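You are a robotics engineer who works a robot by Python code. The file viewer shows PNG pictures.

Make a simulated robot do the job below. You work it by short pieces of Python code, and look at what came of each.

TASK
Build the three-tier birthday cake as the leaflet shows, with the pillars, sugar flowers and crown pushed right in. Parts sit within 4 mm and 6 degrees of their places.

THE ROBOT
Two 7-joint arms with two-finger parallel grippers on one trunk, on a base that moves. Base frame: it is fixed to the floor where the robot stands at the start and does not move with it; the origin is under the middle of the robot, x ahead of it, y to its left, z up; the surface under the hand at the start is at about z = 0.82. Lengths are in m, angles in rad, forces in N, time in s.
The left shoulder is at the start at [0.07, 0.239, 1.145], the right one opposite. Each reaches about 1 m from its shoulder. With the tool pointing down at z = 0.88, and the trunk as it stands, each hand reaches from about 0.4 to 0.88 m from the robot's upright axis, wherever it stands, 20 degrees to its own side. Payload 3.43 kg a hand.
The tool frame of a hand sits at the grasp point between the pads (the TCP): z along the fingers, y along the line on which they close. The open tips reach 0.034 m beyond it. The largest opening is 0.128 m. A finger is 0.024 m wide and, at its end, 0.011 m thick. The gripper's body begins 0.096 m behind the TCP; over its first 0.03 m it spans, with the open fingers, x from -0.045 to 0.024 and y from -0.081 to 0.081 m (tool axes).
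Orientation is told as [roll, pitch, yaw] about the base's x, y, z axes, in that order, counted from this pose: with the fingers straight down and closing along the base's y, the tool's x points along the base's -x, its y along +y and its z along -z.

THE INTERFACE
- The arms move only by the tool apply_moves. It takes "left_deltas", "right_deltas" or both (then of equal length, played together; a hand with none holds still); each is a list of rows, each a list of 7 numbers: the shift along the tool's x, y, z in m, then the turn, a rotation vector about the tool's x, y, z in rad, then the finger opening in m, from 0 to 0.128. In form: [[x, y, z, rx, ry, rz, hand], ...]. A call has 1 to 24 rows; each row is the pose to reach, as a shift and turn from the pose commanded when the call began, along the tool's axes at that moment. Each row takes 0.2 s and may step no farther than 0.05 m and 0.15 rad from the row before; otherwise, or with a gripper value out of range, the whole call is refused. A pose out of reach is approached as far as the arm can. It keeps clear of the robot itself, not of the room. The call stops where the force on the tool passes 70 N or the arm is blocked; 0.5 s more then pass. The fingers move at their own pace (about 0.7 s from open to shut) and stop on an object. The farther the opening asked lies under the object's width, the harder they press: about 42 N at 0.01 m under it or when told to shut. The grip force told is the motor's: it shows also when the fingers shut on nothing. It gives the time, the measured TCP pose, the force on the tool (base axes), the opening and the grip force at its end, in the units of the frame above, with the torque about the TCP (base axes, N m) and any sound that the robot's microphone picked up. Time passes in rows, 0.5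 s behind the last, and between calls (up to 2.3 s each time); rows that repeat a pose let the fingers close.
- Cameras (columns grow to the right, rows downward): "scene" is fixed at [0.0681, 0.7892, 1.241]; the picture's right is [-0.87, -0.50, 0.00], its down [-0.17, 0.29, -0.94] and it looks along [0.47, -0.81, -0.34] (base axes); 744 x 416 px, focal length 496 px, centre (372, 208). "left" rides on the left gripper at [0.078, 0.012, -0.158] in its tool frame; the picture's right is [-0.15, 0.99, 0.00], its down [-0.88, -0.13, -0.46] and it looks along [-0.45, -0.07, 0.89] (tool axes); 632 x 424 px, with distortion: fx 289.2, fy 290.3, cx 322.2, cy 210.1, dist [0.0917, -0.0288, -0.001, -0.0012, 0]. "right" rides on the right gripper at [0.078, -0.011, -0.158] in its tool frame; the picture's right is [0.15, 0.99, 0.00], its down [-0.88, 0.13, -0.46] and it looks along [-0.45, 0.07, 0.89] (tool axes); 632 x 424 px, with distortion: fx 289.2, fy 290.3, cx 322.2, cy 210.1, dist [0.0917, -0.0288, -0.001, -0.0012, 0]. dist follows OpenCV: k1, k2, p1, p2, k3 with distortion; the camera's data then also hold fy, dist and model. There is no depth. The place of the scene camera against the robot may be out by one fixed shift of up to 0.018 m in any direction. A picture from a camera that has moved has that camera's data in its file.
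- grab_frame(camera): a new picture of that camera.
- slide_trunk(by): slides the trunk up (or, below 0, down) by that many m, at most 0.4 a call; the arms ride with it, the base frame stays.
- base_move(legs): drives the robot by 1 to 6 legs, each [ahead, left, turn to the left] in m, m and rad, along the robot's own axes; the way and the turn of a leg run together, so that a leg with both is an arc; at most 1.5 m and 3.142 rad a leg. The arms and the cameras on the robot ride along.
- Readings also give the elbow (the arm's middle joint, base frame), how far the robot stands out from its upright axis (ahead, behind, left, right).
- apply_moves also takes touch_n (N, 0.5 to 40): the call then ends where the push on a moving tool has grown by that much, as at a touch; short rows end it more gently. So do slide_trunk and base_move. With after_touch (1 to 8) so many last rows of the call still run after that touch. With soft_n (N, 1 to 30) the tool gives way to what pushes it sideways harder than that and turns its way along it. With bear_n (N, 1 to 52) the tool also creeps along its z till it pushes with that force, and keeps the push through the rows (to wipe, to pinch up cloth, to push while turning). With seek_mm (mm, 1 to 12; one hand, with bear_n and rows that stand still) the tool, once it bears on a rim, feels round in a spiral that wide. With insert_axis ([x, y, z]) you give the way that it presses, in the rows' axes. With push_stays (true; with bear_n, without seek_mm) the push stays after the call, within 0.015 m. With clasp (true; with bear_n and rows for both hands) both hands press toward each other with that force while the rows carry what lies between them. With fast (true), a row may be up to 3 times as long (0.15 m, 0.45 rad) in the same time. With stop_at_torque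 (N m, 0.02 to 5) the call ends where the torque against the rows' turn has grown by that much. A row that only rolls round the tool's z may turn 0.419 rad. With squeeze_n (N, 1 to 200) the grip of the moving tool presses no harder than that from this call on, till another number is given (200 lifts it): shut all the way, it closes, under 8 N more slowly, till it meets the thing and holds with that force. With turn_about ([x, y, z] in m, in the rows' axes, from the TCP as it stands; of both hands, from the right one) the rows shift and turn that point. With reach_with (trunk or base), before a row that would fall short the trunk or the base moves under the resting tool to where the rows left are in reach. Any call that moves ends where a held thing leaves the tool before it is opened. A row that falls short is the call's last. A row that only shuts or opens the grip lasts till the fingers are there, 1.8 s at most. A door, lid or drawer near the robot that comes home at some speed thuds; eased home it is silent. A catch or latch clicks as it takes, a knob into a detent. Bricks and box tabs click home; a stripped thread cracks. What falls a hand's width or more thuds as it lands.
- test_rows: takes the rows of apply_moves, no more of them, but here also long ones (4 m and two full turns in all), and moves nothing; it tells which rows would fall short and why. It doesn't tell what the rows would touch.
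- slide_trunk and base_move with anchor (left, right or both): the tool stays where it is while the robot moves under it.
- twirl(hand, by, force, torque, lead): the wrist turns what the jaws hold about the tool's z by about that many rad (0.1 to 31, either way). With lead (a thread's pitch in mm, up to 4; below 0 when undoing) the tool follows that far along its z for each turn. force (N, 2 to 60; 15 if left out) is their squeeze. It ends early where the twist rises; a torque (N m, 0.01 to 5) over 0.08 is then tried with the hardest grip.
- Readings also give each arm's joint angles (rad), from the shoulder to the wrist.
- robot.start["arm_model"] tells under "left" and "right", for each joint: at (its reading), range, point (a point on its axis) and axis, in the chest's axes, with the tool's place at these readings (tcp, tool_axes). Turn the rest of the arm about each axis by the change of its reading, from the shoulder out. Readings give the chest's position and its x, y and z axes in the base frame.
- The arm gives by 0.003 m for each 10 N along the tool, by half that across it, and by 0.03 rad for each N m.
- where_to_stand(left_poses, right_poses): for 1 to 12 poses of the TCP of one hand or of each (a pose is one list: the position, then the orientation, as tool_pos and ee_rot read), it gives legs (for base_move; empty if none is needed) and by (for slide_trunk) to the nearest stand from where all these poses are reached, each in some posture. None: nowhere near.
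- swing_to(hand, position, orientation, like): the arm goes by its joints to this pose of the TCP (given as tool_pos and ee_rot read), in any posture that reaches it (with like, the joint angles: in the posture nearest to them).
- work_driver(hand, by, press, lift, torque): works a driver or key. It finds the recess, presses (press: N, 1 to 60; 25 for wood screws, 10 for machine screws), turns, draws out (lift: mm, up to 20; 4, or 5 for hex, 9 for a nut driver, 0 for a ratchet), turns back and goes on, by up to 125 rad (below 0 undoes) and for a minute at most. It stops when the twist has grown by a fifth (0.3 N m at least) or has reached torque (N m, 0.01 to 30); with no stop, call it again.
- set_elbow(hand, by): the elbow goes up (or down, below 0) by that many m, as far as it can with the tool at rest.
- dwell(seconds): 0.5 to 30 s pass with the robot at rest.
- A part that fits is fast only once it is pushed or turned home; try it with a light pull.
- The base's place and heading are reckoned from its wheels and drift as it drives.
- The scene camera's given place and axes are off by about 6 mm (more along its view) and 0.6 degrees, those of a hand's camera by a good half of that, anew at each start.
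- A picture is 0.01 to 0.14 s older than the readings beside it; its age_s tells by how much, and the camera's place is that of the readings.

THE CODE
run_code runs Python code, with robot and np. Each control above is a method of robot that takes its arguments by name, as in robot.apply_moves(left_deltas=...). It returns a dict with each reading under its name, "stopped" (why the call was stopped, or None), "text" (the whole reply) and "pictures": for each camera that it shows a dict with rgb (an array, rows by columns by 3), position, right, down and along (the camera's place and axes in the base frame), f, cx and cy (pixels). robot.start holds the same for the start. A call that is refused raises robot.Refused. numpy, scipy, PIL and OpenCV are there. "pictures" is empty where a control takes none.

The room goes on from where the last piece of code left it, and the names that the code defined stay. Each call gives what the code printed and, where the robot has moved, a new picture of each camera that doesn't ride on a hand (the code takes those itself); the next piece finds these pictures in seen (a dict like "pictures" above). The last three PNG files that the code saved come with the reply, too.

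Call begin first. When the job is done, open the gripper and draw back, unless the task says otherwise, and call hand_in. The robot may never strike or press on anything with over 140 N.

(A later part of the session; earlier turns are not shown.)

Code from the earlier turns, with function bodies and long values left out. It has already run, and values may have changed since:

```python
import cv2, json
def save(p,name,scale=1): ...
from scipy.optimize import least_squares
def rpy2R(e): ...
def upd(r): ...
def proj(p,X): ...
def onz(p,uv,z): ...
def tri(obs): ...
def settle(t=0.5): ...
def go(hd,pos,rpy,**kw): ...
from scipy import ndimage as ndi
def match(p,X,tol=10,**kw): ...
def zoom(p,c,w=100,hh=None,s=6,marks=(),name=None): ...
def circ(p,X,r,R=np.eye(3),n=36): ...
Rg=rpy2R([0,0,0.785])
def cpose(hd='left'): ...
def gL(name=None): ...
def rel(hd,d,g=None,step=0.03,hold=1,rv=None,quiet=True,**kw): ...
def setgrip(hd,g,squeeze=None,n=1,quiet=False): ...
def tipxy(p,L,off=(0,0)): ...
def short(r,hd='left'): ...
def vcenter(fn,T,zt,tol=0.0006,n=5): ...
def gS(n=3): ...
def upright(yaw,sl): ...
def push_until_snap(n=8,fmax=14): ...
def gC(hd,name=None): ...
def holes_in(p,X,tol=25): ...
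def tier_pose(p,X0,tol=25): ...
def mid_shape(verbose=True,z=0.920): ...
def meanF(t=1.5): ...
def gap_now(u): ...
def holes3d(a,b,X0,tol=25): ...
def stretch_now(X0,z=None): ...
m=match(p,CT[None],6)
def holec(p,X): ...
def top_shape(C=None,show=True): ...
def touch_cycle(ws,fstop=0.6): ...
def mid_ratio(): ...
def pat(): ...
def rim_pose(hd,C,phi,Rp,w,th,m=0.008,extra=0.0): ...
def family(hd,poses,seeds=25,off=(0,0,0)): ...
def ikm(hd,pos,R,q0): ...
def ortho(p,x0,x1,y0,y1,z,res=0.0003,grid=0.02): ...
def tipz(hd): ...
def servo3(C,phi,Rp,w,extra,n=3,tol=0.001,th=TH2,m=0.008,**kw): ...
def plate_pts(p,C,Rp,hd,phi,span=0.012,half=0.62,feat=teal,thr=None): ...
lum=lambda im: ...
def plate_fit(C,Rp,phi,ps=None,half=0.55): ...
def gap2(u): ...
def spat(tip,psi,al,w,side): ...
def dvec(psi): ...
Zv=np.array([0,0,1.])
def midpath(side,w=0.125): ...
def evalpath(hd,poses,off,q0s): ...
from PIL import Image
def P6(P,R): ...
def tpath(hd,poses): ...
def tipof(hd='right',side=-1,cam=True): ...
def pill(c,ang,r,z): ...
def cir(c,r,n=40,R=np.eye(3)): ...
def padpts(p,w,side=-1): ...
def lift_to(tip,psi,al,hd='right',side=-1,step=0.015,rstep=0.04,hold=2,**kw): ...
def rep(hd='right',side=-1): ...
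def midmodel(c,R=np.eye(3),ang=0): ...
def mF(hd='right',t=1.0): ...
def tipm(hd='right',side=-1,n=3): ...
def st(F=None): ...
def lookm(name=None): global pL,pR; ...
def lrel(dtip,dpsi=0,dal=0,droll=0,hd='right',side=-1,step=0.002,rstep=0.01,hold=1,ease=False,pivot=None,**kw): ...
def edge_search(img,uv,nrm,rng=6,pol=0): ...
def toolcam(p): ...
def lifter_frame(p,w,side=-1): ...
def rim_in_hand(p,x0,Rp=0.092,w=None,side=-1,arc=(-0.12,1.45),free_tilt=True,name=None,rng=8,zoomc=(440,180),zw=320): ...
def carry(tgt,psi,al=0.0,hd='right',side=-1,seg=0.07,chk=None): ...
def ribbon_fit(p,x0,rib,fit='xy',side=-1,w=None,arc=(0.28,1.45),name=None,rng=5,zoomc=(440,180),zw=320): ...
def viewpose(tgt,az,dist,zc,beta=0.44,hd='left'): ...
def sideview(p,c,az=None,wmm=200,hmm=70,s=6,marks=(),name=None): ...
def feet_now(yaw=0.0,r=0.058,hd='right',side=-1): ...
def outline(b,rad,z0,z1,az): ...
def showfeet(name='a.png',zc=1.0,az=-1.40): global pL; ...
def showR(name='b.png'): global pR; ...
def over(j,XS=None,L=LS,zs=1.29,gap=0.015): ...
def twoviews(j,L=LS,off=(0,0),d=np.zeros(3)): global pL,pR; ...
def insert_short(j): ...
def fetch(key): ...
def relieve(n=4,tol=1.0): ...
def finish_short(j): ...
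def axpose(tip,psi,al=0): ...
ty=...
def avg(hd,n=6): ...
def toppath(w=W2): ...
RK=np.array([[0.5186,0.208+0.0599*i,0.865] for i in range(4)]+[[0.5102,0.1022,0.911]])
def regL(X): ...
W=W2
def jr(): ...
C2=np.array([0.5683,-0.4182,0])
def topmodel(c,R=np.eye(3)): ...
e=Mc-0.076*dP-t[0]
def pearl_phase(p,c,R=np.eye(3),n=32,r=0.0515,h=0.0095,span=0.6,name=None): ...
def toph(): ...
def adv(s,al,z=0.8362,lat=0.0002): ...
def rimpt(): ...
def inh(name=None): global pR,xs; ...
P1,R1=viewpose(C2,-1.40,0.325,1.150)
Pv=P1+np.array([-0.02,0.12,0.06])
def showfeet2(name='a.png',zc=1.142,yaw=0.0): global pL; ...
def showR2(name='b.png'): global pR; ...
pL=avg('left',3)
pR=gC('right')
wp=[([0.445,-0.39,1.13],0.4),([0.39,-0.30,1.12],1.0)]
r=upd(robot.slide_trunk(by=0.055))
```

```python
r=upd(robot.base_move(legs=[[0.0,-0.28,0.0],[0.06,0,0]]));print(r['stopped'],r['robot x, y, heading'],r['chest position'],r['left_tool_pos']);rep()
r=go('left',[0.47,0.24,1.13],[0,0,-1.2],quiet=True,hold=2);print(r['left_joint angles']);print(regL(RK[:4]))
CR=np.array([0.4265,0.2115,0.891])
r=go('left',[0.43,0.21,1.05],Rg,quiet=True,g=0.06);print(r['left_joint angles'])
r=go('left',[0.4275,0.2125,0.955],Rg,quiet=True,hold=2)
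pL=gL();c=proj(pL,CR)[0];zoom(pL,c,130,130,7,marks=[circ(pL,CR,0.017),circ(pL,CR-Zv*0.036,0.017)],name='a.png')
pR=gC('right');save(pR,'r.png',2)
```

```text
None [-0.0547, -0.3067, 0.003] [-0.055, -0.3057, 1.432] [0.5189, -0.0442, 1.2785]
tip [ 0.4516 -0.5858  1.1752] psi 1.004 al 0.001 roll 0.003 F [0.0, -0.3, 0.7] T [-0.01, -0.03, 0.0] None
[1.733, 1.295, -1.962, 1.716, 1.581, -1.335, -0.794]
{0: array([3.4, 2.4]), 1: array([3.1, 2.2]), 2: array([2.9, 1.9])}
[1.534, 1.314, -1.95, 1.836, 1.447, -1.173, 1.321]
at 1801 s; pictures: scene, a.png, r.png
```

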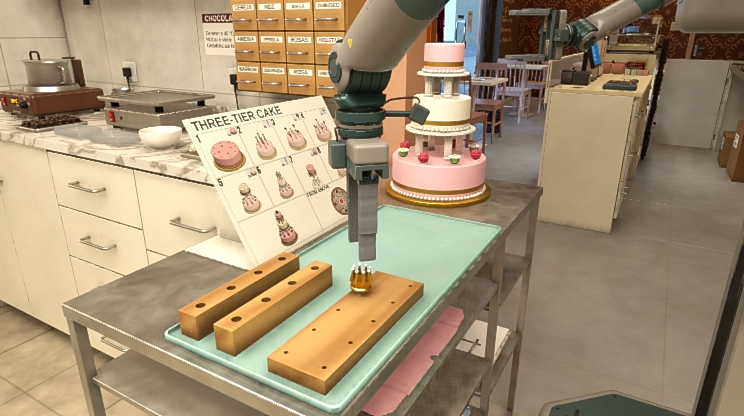

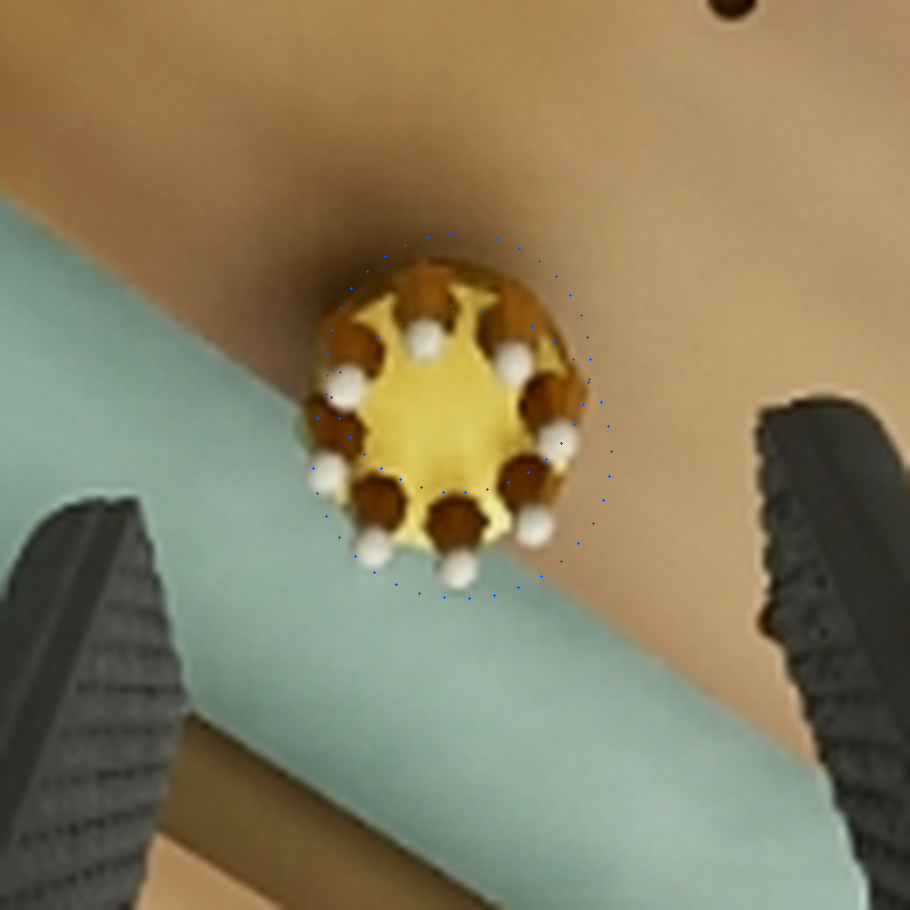

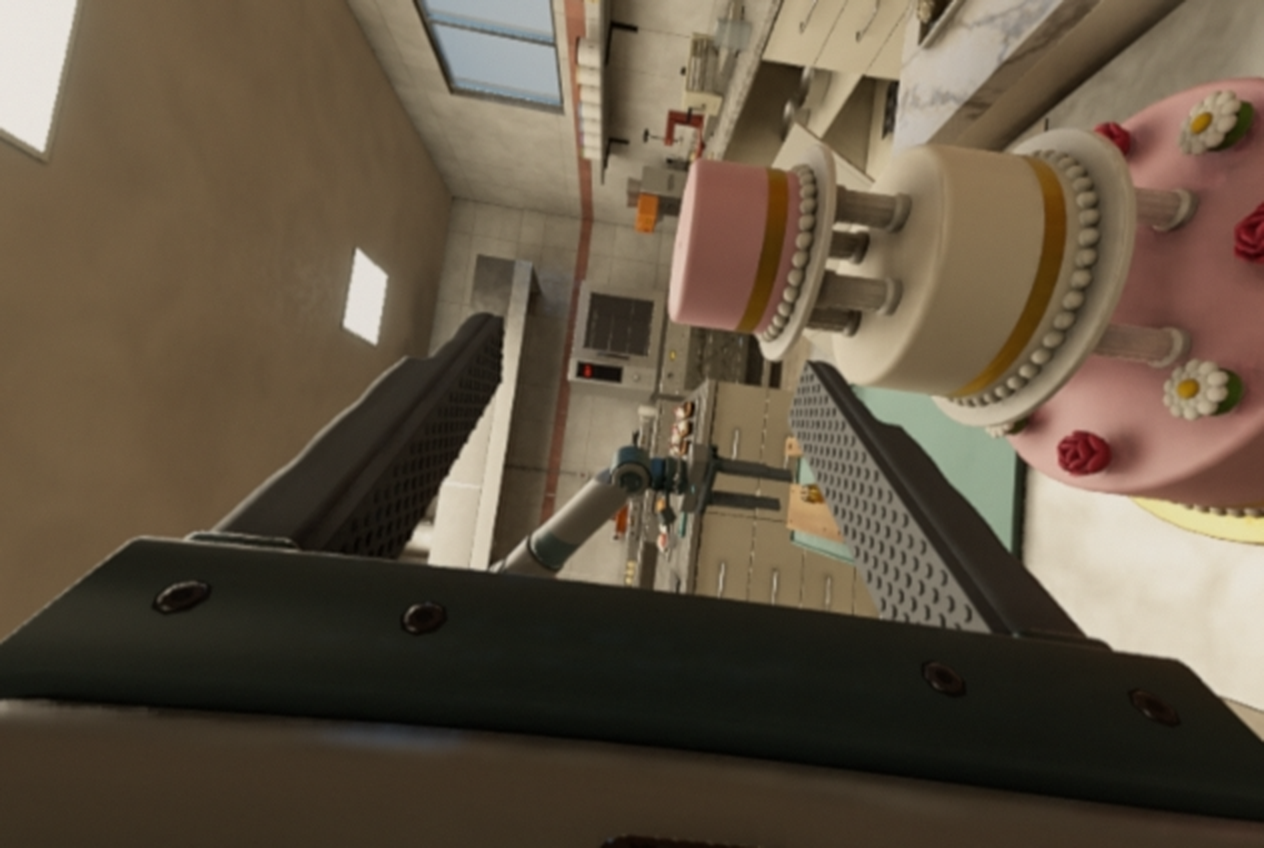

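```python
def crownpearls(p,T,rad=40):
    c=proj(p,T)[0];u0,v0=int(c[0]-rad),int(c[1]-rad);up=6
    pt=cv2.resize(p['rgb'][v0:v0+2*rad,u0:u0+2*rad].astype(np.float32),None,fx=up,fy=up,interpolation=cv2.INTER_CUBIC)
    mn=pt.min(2);mx=pt.max(2);m=(mn>0.8*mx)&(mn>0.8*np.percentile(mn,99.5))&(pt[...,0]>=pt[...,1]-2)
    lab,n=ndi.label(ndi.binary_opening(m,iterations=4));out=[]
    for i in range(1,n+1):
        ys,xq=np.nonzero(lab==i);a=len(xq)/up**2
        if 8<a<90: out.append([(xq.mean()+.5)/up-.5+u0,(ys.mean()+.5)/up-.5+v0])
    return np.array(out)
def crownc(p,T):
    uv=crownpearls(p,T);X=onz(p,uv,T[2])
    s=least_squares(lambda x:np.linalg.norm(X[:,:2]-x[:2],axis=1)-x[2],np.r_[T[:2],0.014],loss='soft_l1',f_scale=0.0004,x_scale=0.001)
    return proj(p,np.r_[s.x[:2],T[2]])[0],(len(uv),round(s.x[2]*1000,1),round(float(np.std(s.fun))*1000,2))
CR=np.array([0.4295,0.2130,0.889])
u,a=crownc(pL,CR);print(onz(pL,u,CR[2]),a);pA=pL;uA=u
go('left',[0.455,0.24,0.975],Rg,quiet=True,hold=2);pB=gL();uB,a=crownc(pB,CR);print(onz(pB,uB,CR[2]),a,tri([(pA,uA),(pB,uB)]))
pS=gS(8);v=CR-pS['position'];az=np.arctan2(v[1],v[0]);c0=np.array([0.4265,0.2115,0.87])
sideview(pS,c0,None,70,70,12,marks=[np.vstack([cir([0.4265,0.2115,z],0.017,40) for z in(0.855,)]),cir([0.4265,0.2115,0.870],0.017,40),cir([0.4265,0.2115,0.848],0.0035,12)],name='a.png')
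```

```text
[[0.4281 0.2101 0.889 ]] (8, np.float64(13.6), 0.14)
[[0.4299 0.2116 0.889 ]] (8, np.float64(13.5), 0.08) (array([0.4317, 0.2128, 0.8762]), [0.0159085011684402, 0.01593081575007256])
at 1802 s; pictures: scene, a.png
```

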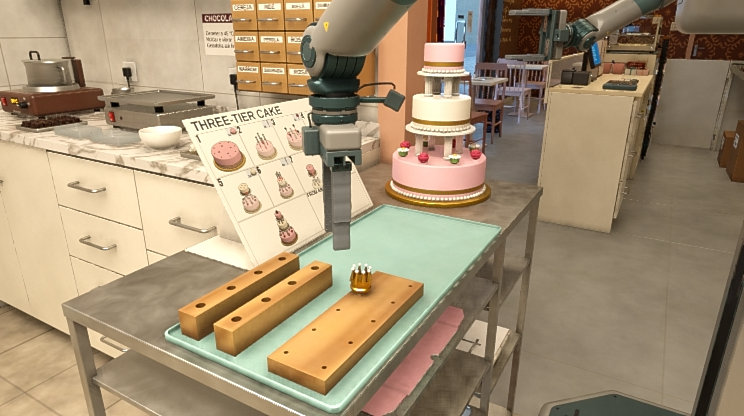

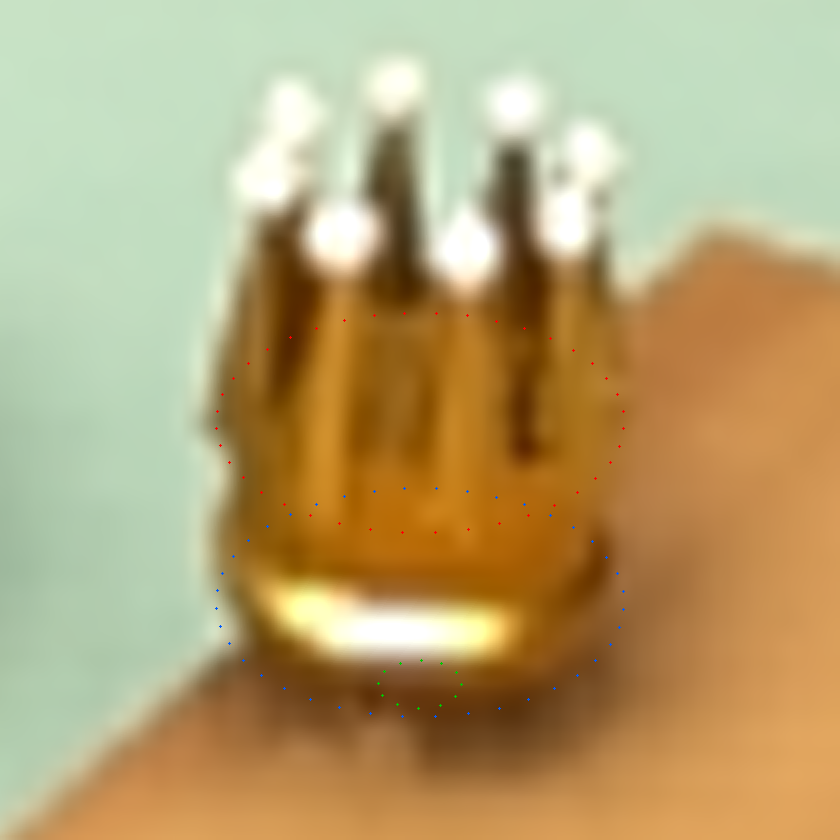

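```python
CR=np.array([0.4290,0.2110,0.891])
go('left',[CR[0],CR[1],0.95],Rg,quiet=True,hold=2,g=0.058)
vcenter(crownc,CR,0.945,tol=0.0012,n=2)
r=rel('left',[0,0,0.8945-cpose()[0][2]],step=0.008,touch_n=4);assert not r['stopped'],r['stopped']
p=vcenter(crownc,CR,0.8945,tol=0.0008);c=proj(p,tipxy(p,0.01))[0]
z0=zoom(p,c,130,130,5,[c])
setgrip('left',0.0,12,quiet=True);r=settle();short(r);print(' gf',r['left_finger_force'])
r=rel('left',[0,0,0.05],step=0.006,touch_n=5);short(r)
settle();p=gL()
z1=zoom(p,c,130,130,5,[c,circ(p,tipxy(p,0.066),0.0025)])
Image.fromarray(np.hstack([z0,z1])).save('a.png')
pS=gS(5);c0=p['tp']-[0.003,0.002,0.035];sideview(pS,c0,None,80,100,8,marks=[np.array([c0+Zv*z for z in np.linspace(-0.04,0.04,9)])],name='b.png')
```

```text
centre err (tool) [1.9254 1.6406 6.0569] (7, np.float64(13.5), 0.17)
  centre err (tool) [ 0.4945 -0.2105 -0.1465] (8, np.float64(13.5), 0.18)
  centre err (tool) [0.6638 1.2797 0.7834] (7, np.float64(13.6), 0.2)
  centre err (tool) [ 0.875  -0.1965  0.7863] (8, np.float64(13.5), 0.21)
  centre err (tool) [ 1.2814  0.2975 -1.3227] (7, np.float64(13.5), 0.22)
  centre err (tool) [-0.5882  0.3769 -0.1002] (8, np.float64(13.5), 0.2)
  z 0.8958 F [0.3, 0.3, 2.3] T [0.1, -0.02, -0.02] w 0.0323 None []
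 gf 11.7
  z 0.9436 F [-0.3, -0.3, 0.5] T [0.0, -0.02, 0.01] w 0.0323 None []
at 1815 s; pictures: scene, a.png, b.png
```

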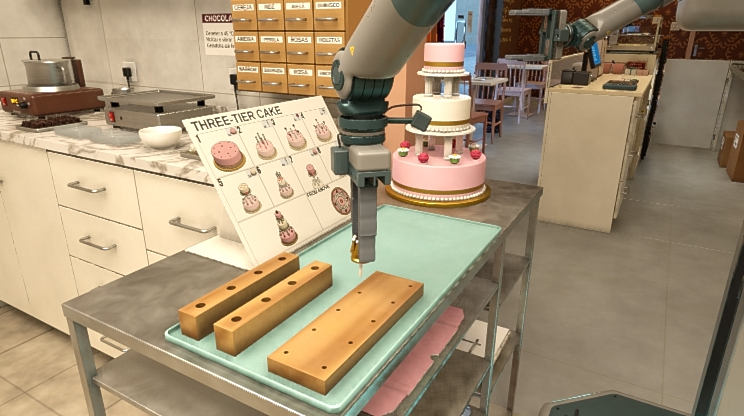

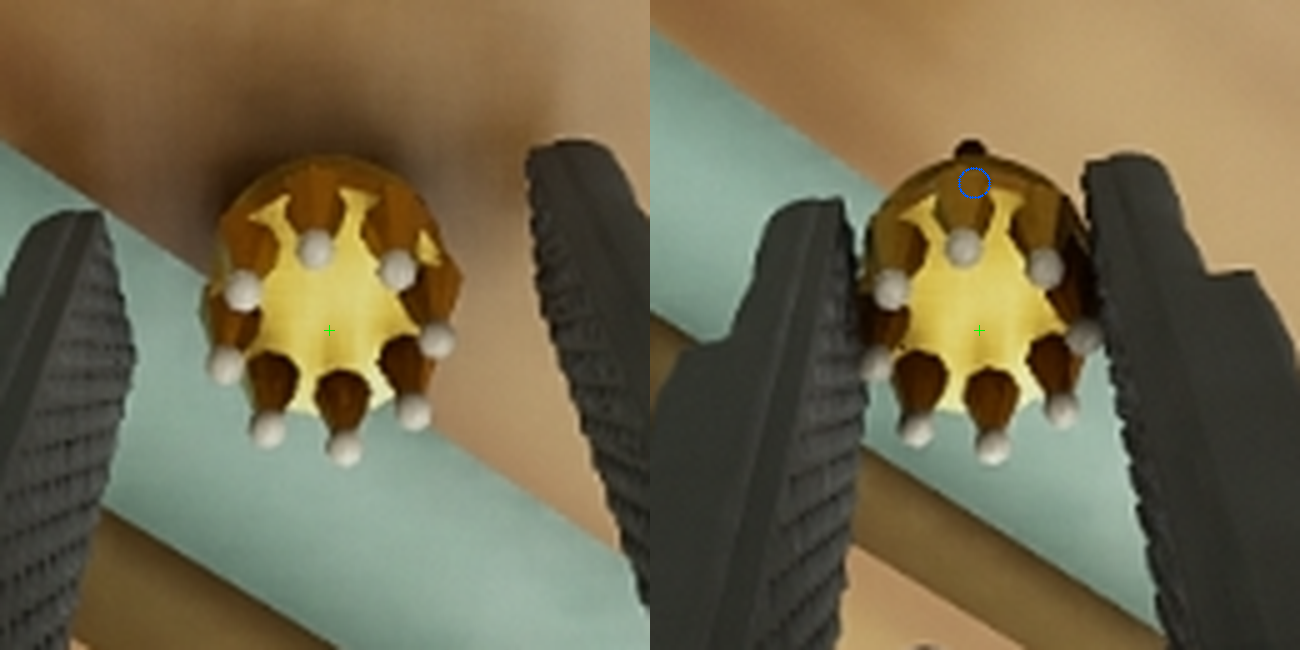

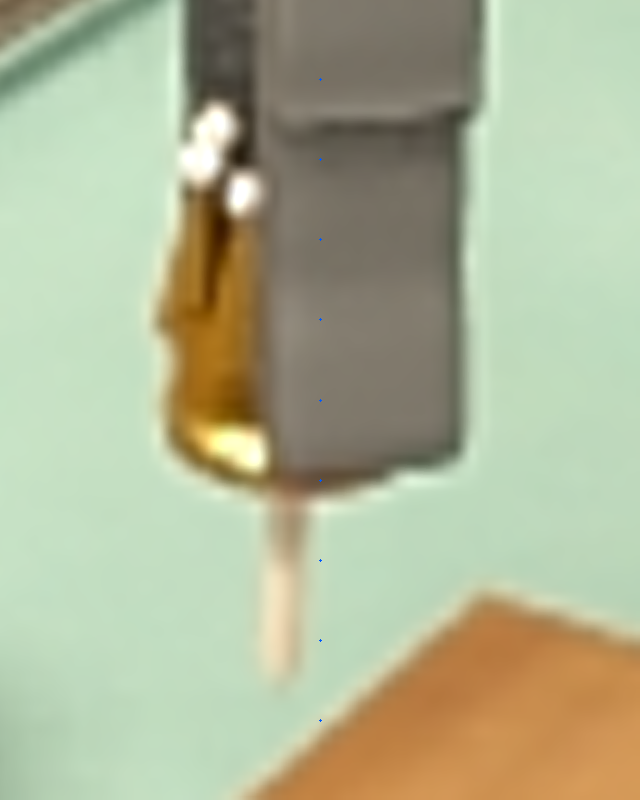

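```python
C3=np.array([0.5695,-0.4175,1.207])
Ra=rpy2R([0,0,1.16]);Rb=rpy2R([0,0,-0.41])
print(tpath('left',[(np.array([0.48,0.1,1.2]),Rg),(np.array([0.53,-0.15,1.33]),Rg),(C3+Zv*0.12,Ra),(C3+Zv*0.12,Rb),(C3+Zv*0.03,Rb)]))
go('left',[0.44,0.2,1.05],Rg,quiet=True,step=0.03);go('left',[0.50,0.05,1.25],Rg,quiet=True,step=0.03);go('left',[0.53,-0.15,1.33],Rg,quiet=True,step=0.03)
r=go('left',C3+Zv*0.115,Ra,quiet=True,step=0.02,hold=2);print(r['left_joint angles'],r['left_width'])
def stemview(name=None,zc=None,w=80,h=130,s=8):
    global pL,pR
    pL=gL();pR=avg('right',4);c=np.r_[C3[:2],zc or C3[2]+0.055]
    return sideview(pR,c,None,w,h,s,marks=[np.array([tipxy(pL,l) for l in np.linspace(0.034,0.074,5)]),cir(C3,0.0035,12),cir(C3-Zv*0.003,0.05,60)],name=name)
a,_=stemview();pLa=pL
r=go('left',C3+Zv*0.115,Rb,quiet=True,rstep=0.1,hold=2);print(r['left_joint angles'])
b,_=stemview();Image.fromarray(np.hstack([a,b])).save('a.png')
zoom(pL,proj(pL,C3)[0],200,200,5,marks=[circ(pL,C3,0.0035),circ(pL,C3-Zv*0.002,0.05,n=60)],name='b.png')
```

```text
every row is in reach
[1.868, -0.031, -1.703, 1.227, 1.887, -1.539, 2.391] 0.0323
[1.801, -0.024, -1.585, 1.229, 1.794, -1.63, 0.841]
at 1829 s; pictures: scene, a.png, b.png
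```

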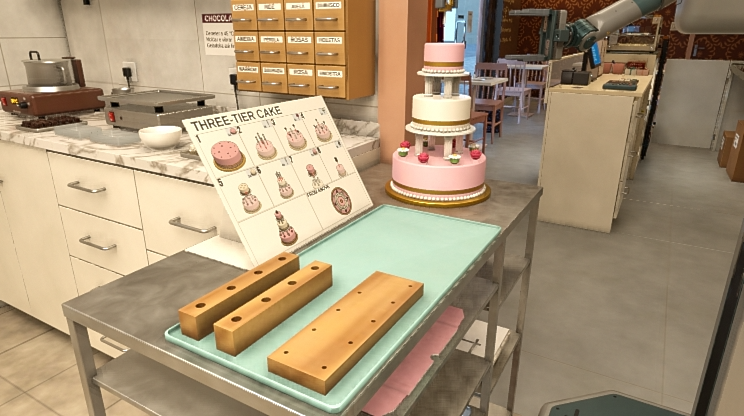

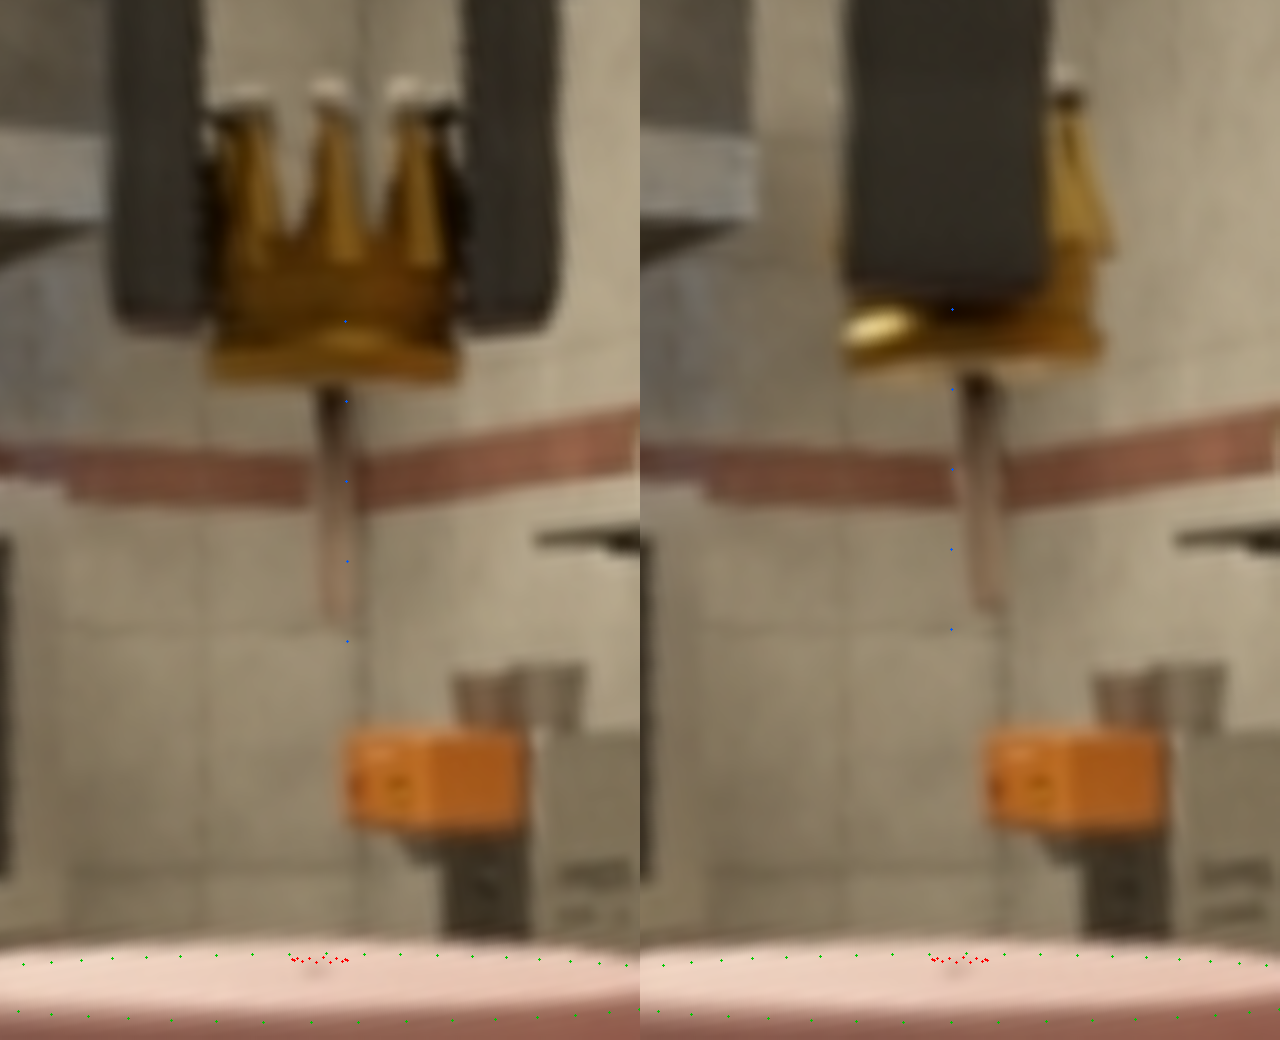

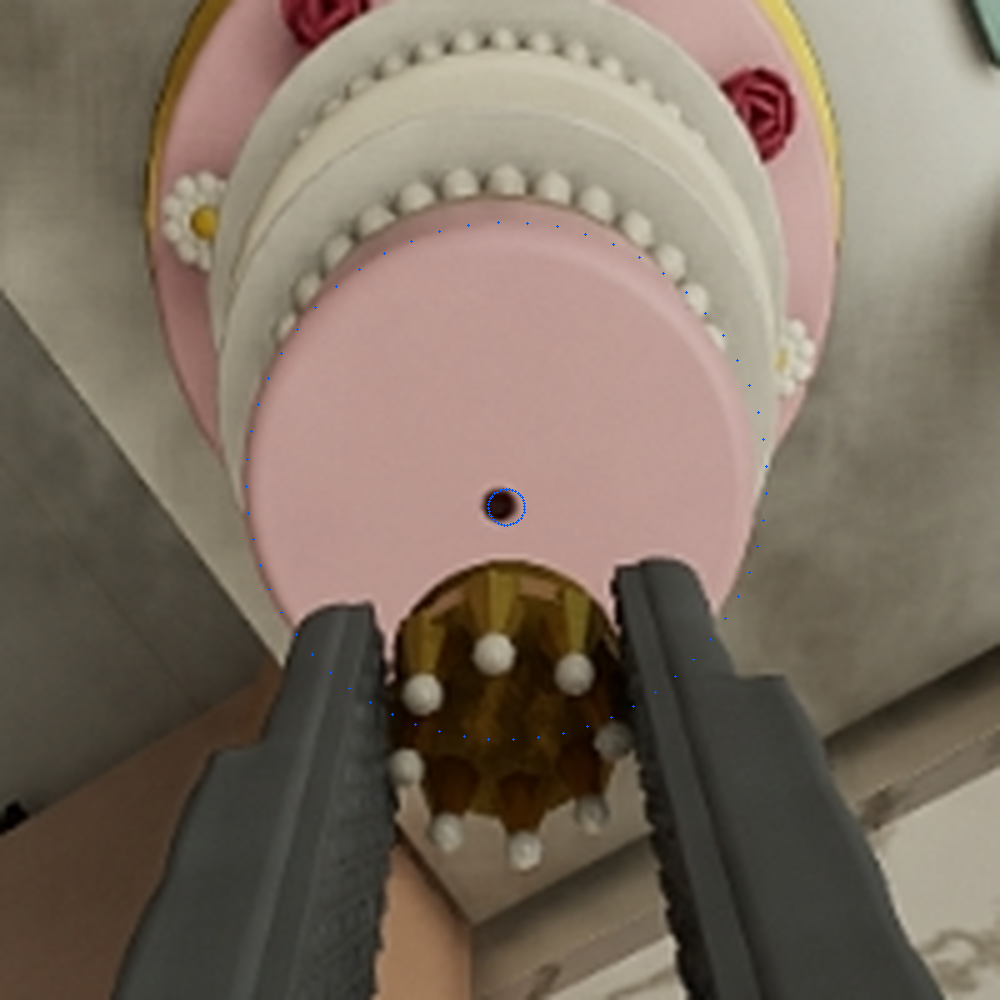

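```python
off=np.array([-0.0050,-0.0002]);LC=0.072;Ru=upright(-0.41,np.array([-0.055,0.0]))
r=go('left',C3+Zv*0.040-Ru@np.r_[off,LC],Ru,quiet=True,step=0.01,rstep=0.03,hold=2)
def rimL(p,c):
    v=p['position']-c;a0=np.arctan2(v[1],v[0]);th=a0+np.r_[np.linspace(1.15,1.75,20),-np.linspace(1.15,1.75,20)]
    im=p['rgb'].astype(float);img=(im[...,0]-im[...,1])[...,None]*3
    ty=np.array([-np.sin(a0),np.cos(a0),0]);x=np.array([0,0.05])
    P=lambda x:c+ty*x[0]+np.c_[x[1]*np.cos(th),x[1]*np.sin(th),0*th-0.004]
    for it in range(2):
        uv=proj(p,P(x));n=proj(p,P(x+[0,0.001]))-uv;n/=np.linalg.norm(n,axis=1)[:,None]
        e,sg=edge_search(img,uv,n,5 if it==0 else 2,pol=-1);g=sg>6
        s=least_squares(lambda x:((proj(p,P(x))-e)*n).sum(1)[g]/0.3,x,x_scale=0.001,loss='soft_l1');x=s.x
    return c+ty*x[0],ty,x[1],g.sum()
def halfedges(prof,lo,hi):
    xx=np.arange(len(prof));seg=prof[lo:hi];thr=(np.percentile(seg,5)+np.percentile(seg,80))/2;i=np.nonzero(seg>thr)[0]
    return (i[0]+i[-1])/2+lo,(i[-1]-i[0])
def sideR(p,ztip):
    im,tp=sideview(p,np.r_[C3[:2],C3[2]],None,130,200,8);f=im.astype(float)
    row=lambda z:int(800-(z-C3[2])*8000)
    a=f[row(C3[2]-0.012):row(C3[2]-0.035)].mean(0);ct,wt=halfedges(a[:,0]-a[:,1],20,1020)
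    a=f[row(ztip+0.0365):row(ztip+0.0335)].mean(0);cb,wb=halfedges(1-a[:,2]/(a[:,0]+1),520-190,520+190)
    return (cb-ct)/8000,wt/8,wb/8,im
def crownerr(show=None):
    global pL,pR
    pL=gL();pR=avg('right',2);tip=tipxy(pL,LC,off);c,ty,rr,n=rimL(pL,C3)
    ex,wt,wb,im=sideR(pR,tip[2]);v=C3-pR['position'];rt=np.cross(dvec(np.arctan2(v[1],v[0])),Zv)
    ey=(tip-c)@ty-YB
    print('  err: across right cam %.2f, across left cam %.2f mm, tip above top %.1f | model x %.2f | r %.1f n %d widths %.1f %.1f'%(ex*1000,ey*1000,(tip[2]-C3[2])*1000,(tip-c)@rt*1000,rr*1000,n,wt,wb))
    if show: Image.fromarray(im[150:1000]).save(show)
    return np.r_[np.linalg.solve(np.array([rt[:2],ty[:2]]),[ex,ey]),tip[2]-C3[2]]
pL=gL();m=match(pL,C3[None],9,amin=4);Hh=onz(pL,m[0][1],C3[2])[0];c,ty,rr,n=rimL(pL,C3);print('hole',Hh,'rim',c,(Hh-c)@ty*1000)
YB=(Hh-c)@ty
e=crownerr('a.png');print(e*1000)
```

```text
Traceback (most recent call last):
  File "code165", line 30, in <module>
    pL=gL();m=match(pL,C3[None],9,amin=4);Hh=onz(pL,m[0][1],C3[2])[0];c,ty,rr,n=rimL(pL,C3);print('hole',Hh,'rim',c,(Hh-c)@ty*1000)
                                                    ~^^^
IndexError: list index out of range
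at 1830 s; pictures: scene
```

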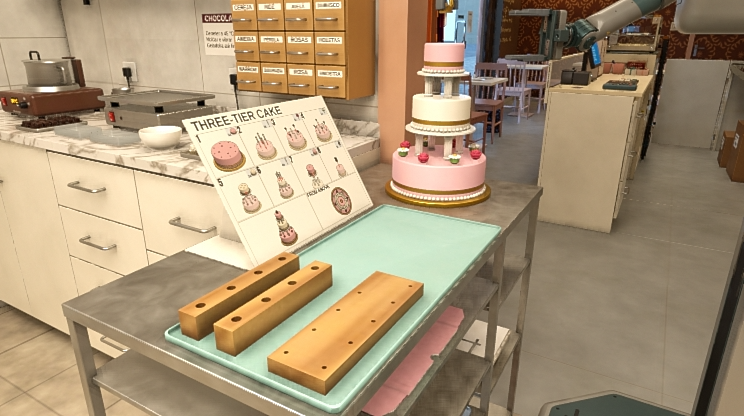

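```python
def darkspot(p,uv,rad=6):
    u0,v0=int(round(uv[0])),int(round(uv[1]));up=8
    pt=cv2.resize(p['rgb'][v0-rad:v0+rad+1,u0-rad:u0+rad+1,0].astype(np.float32),None,fx=up,fy=up,interpolation=cv2.INTER_CUBIC)
    bg=np.percentile(pt,70);c=pt.shape[0]//2;sub=pt[c-24:c+24,c-24:c+24];iy,ix=np.unravel_index(sub.argmin(),sub.shape)
    lab,n=ndi.label(pt<(bg+sub.min())/2);ys,xq=np.nonzero(lab==lab[c-24+iy,c-24+ix])
    return np.array([(xq.mean()+.5)/up-.5+u0-rad,(ys.mean()+.5)/up-.5+v0-rad]),len(xq)/up**2
u,a=darkspot(pL,proj(pL,C3)[0]);Hh=onz(pL,u,C3[2])[0];c,ty,rr,n=rimL(pL,C3);print('hole',Hh,a,'rim',c,(Hh-c)@ty*1000)
zoom(pL,proj(pL,C3)[0],160,160,6,marks=[u,circ(pL,c-Zv*0.004,rr,n=60)],name='b.png')
YB=(Hh-c)@ty
e=crownerr('a.png');print(e*1000)
```

```text
hole [ 0.5716 -0.4192  1.207 ] 64.75 rim [ 0.569  -0.4183  1.207 ] -0.6000920662976305
  err: across right cam 0.12, across left cam -0.37 mm, tip above top 39.7 | model x -0.18 | r 49.5 n 40 widths 101.1 27.6
[ 0.2547  0.2825 39.6752]
at 1830 s; pictures: b.png, a.png
```

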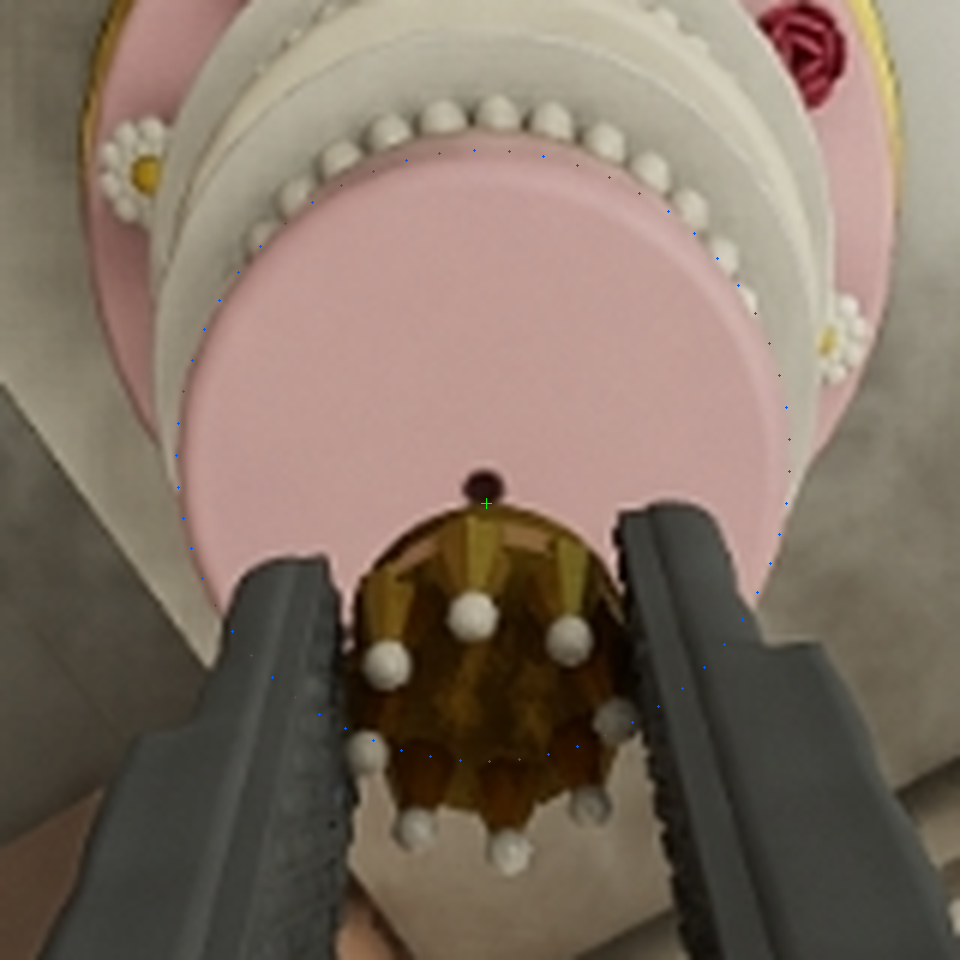

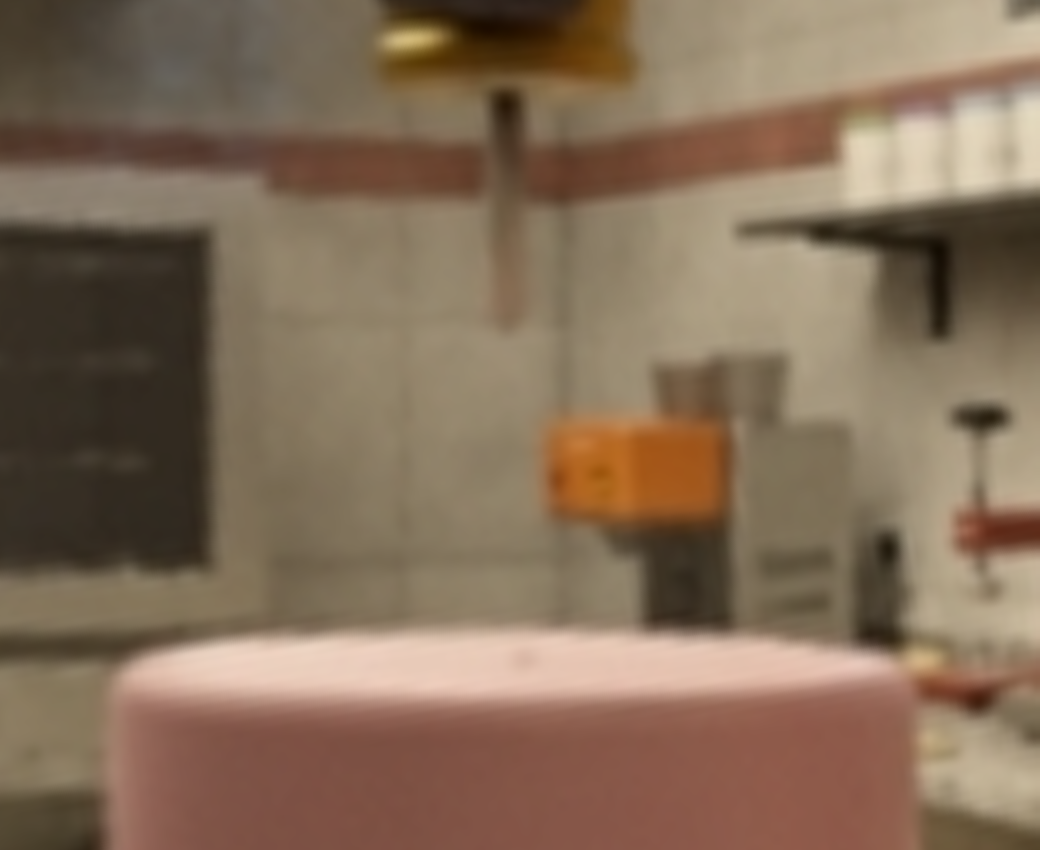

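```python
YB=-0.0002
def sideR(p,ztip):
    im,tp=sideview(p,np.r_[C3[:2],C3[2]],None,130,200,8);f=im.astype(float)
    row=lambda z:int(800-(z-C3[2])*8000)
    a=f[row(C3[2]-0.012):row(C3[2]-0.035)].mean(0);ct,wt=halfedges(a[:,0]-a[:,1],20,1020)
    a=f[row(ztip+0.028):row(ztip+0.024)].mean((0,2))[440:600];bg=np.percentile(a,70);w=np.clip((bg+a.min())/2-a,0,None)
    cb=440+(w*np.arange(160)).sum()/w.sum()+2
    return (cb-ct)/8000,wt/8,(w>0).sum()/8,im
e=crownerr()
r=rel('left',-e+Zv*0.010,step=0.005,hold=2,touch_n=3)
for i in range(6):
    e=crownerr('a.png');d=-e+Zv*0.004
    if np.linalg.norm(e[:2])<0.0005 and abs(d[2])<0.002: break
    r=rel('left',d*[0.75,0.75,1],step=0.002,hold=2,touch_n=3)
    if r['stopped']: print(r['stopped'])
zoom(pL,proj(pL,C3)[0],200,200,5,marks=[circ(pL,rimL(pL,C3)[0]-Zv*0.004,0.0495,n=60)],name='b.png')
```

```text
err: across right cam -0.79, across left cam -0.75 mm, tip above top 39.7 | model x -0.18 | r 49.5 n 40 widths 101.0 4.1
  err: across right cam -0.54, across left cam -0.74 mm, tip above top 10.8 | model x -1.01 | r 49.8 n 40 widths 101.1 4.1
  err: across right cam -0.30, across left cam -0.39 mm, tip above top 3.9 | model x 0.00 | r 49.6 n 40 widths 101.1 4.0
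  err: across right cam -0.32, across left cam -0.30 mm, tip above top 3.9 | model x 0.02 | r 49.6 n 40 widths 101.0 4.0
at 1834 s; pictures: scene, a.png, b.png
```

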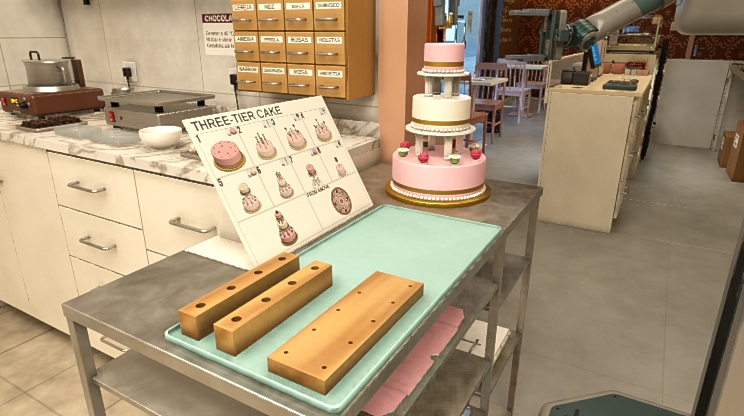

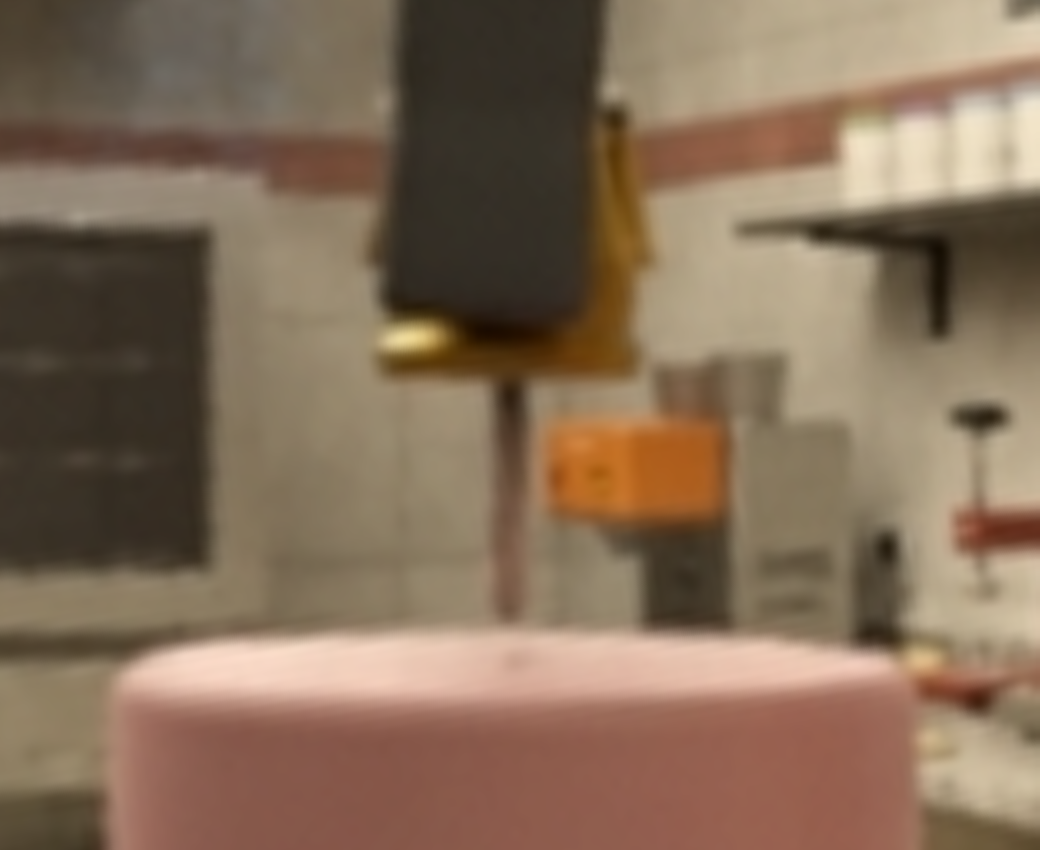

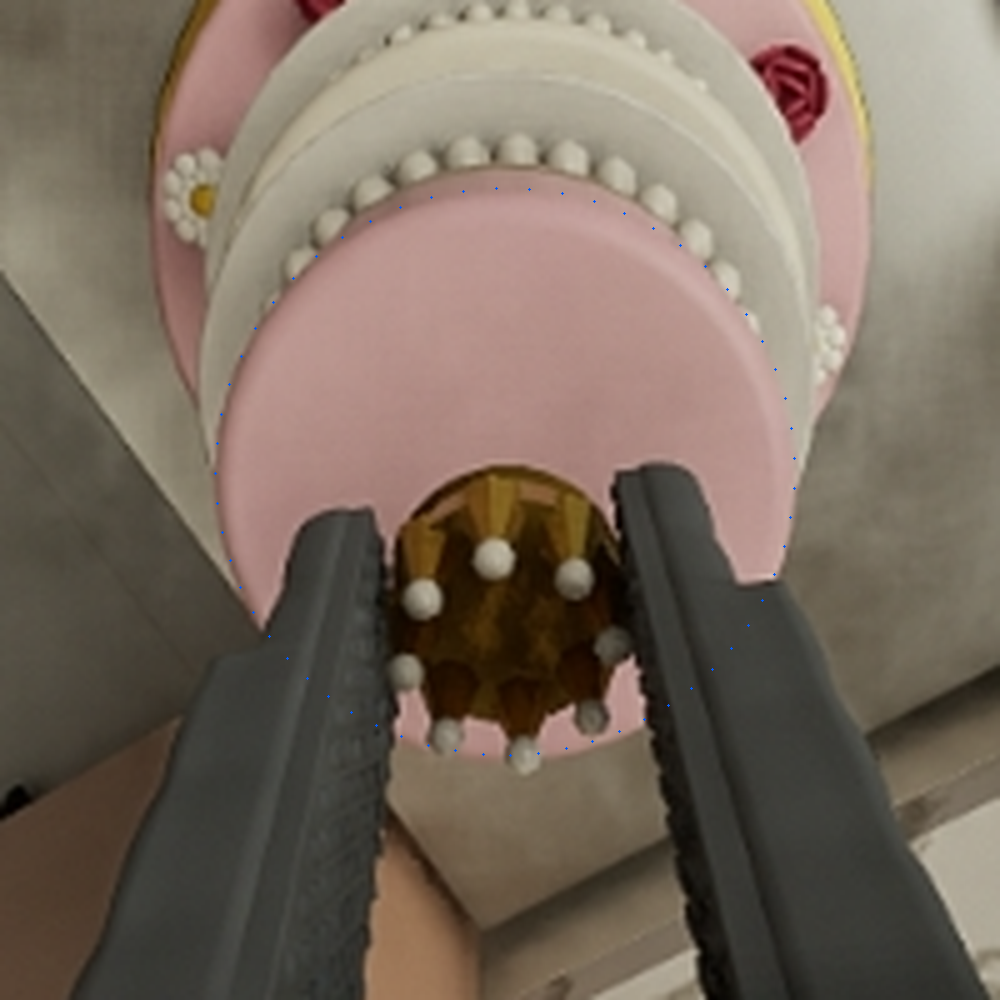

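```python
r=rel('left',np.r_[-e[:2]*0.7,-0.014],step=0.001,hold=1,touch_n=2.5);short(r);F=mF('left');print(F)
pL=gL();zt=tipxy(pL,LC,off)[2]-C3[2];print('tip',zt*1000)
if not r['stopped'] and F[2]<1.0:
    relieve(tol=0.8)
    r=rel('left',[0,0,-0.024-zt],step=0.0015,hold=1,touch_n=3);short(r);print(mF('left'),r.get('heard'))
pL=gL();print('tip',(tipxy(pL,LC,off)[2]-C3[2])*1000)
pR=avg('right',3);sideview(pR,C3,None,140,140,7,name='a.png');
```

```text
z 1.2690 F [0.2, 0.6, 0.4] T [-0.03, 0.02, -0.01] w 0.0323 None []
[-0.11 -0.13  0.14]
tip -9.039790403548631
   side load [-0.01 -0.06 -0.26]
  z 1.2535 F [-0.8, 0.5, 0.7] T [0.01, 0.05, 0.01] w 0.0323 None []
[-0.8   0.46  0.22] None
tip -25.03176578032651
at 1843 s; pictures: scene, a.png
```

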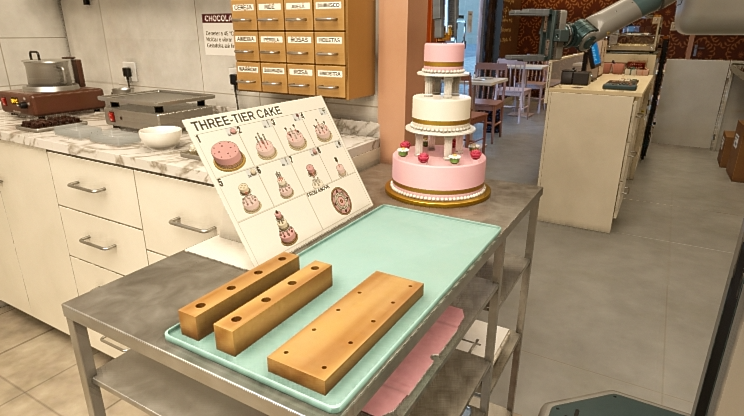

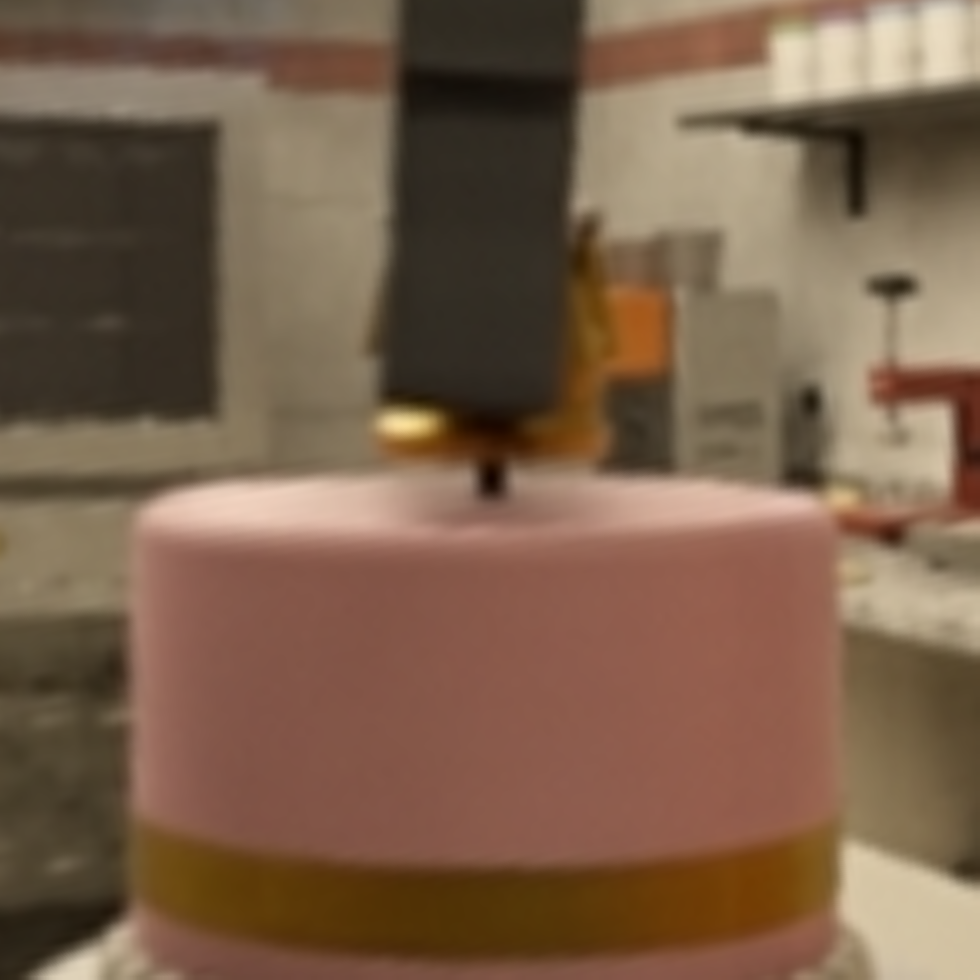

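```python
sn=push_until_snap(n=7,fmax=7.5);print(sn,mF('left'))
pL=gL();print('tip',(tipxy(pL,LC,off)[2]-C3[2])*1000)
pR=avg('right',3);sideview(pR,C3,None,140,140,7,name='a.png');
```

```text
z 1.2520 [-0.7, -0.1, 0.1] None
  z 1.2509 [0.2, -0.3, 0.5] None
  z 1.2510 [-0.4, -0.6, 1.0] None
  z 1.2478 [0.8, -0.2, 0.4] None
  z 1.2493 [-2.3, 1.8, 5.4] snap
True [-2.14  2.15  4.93]
tip -29.883420300155894
at 1850 s; pictures: scene, a.png
```

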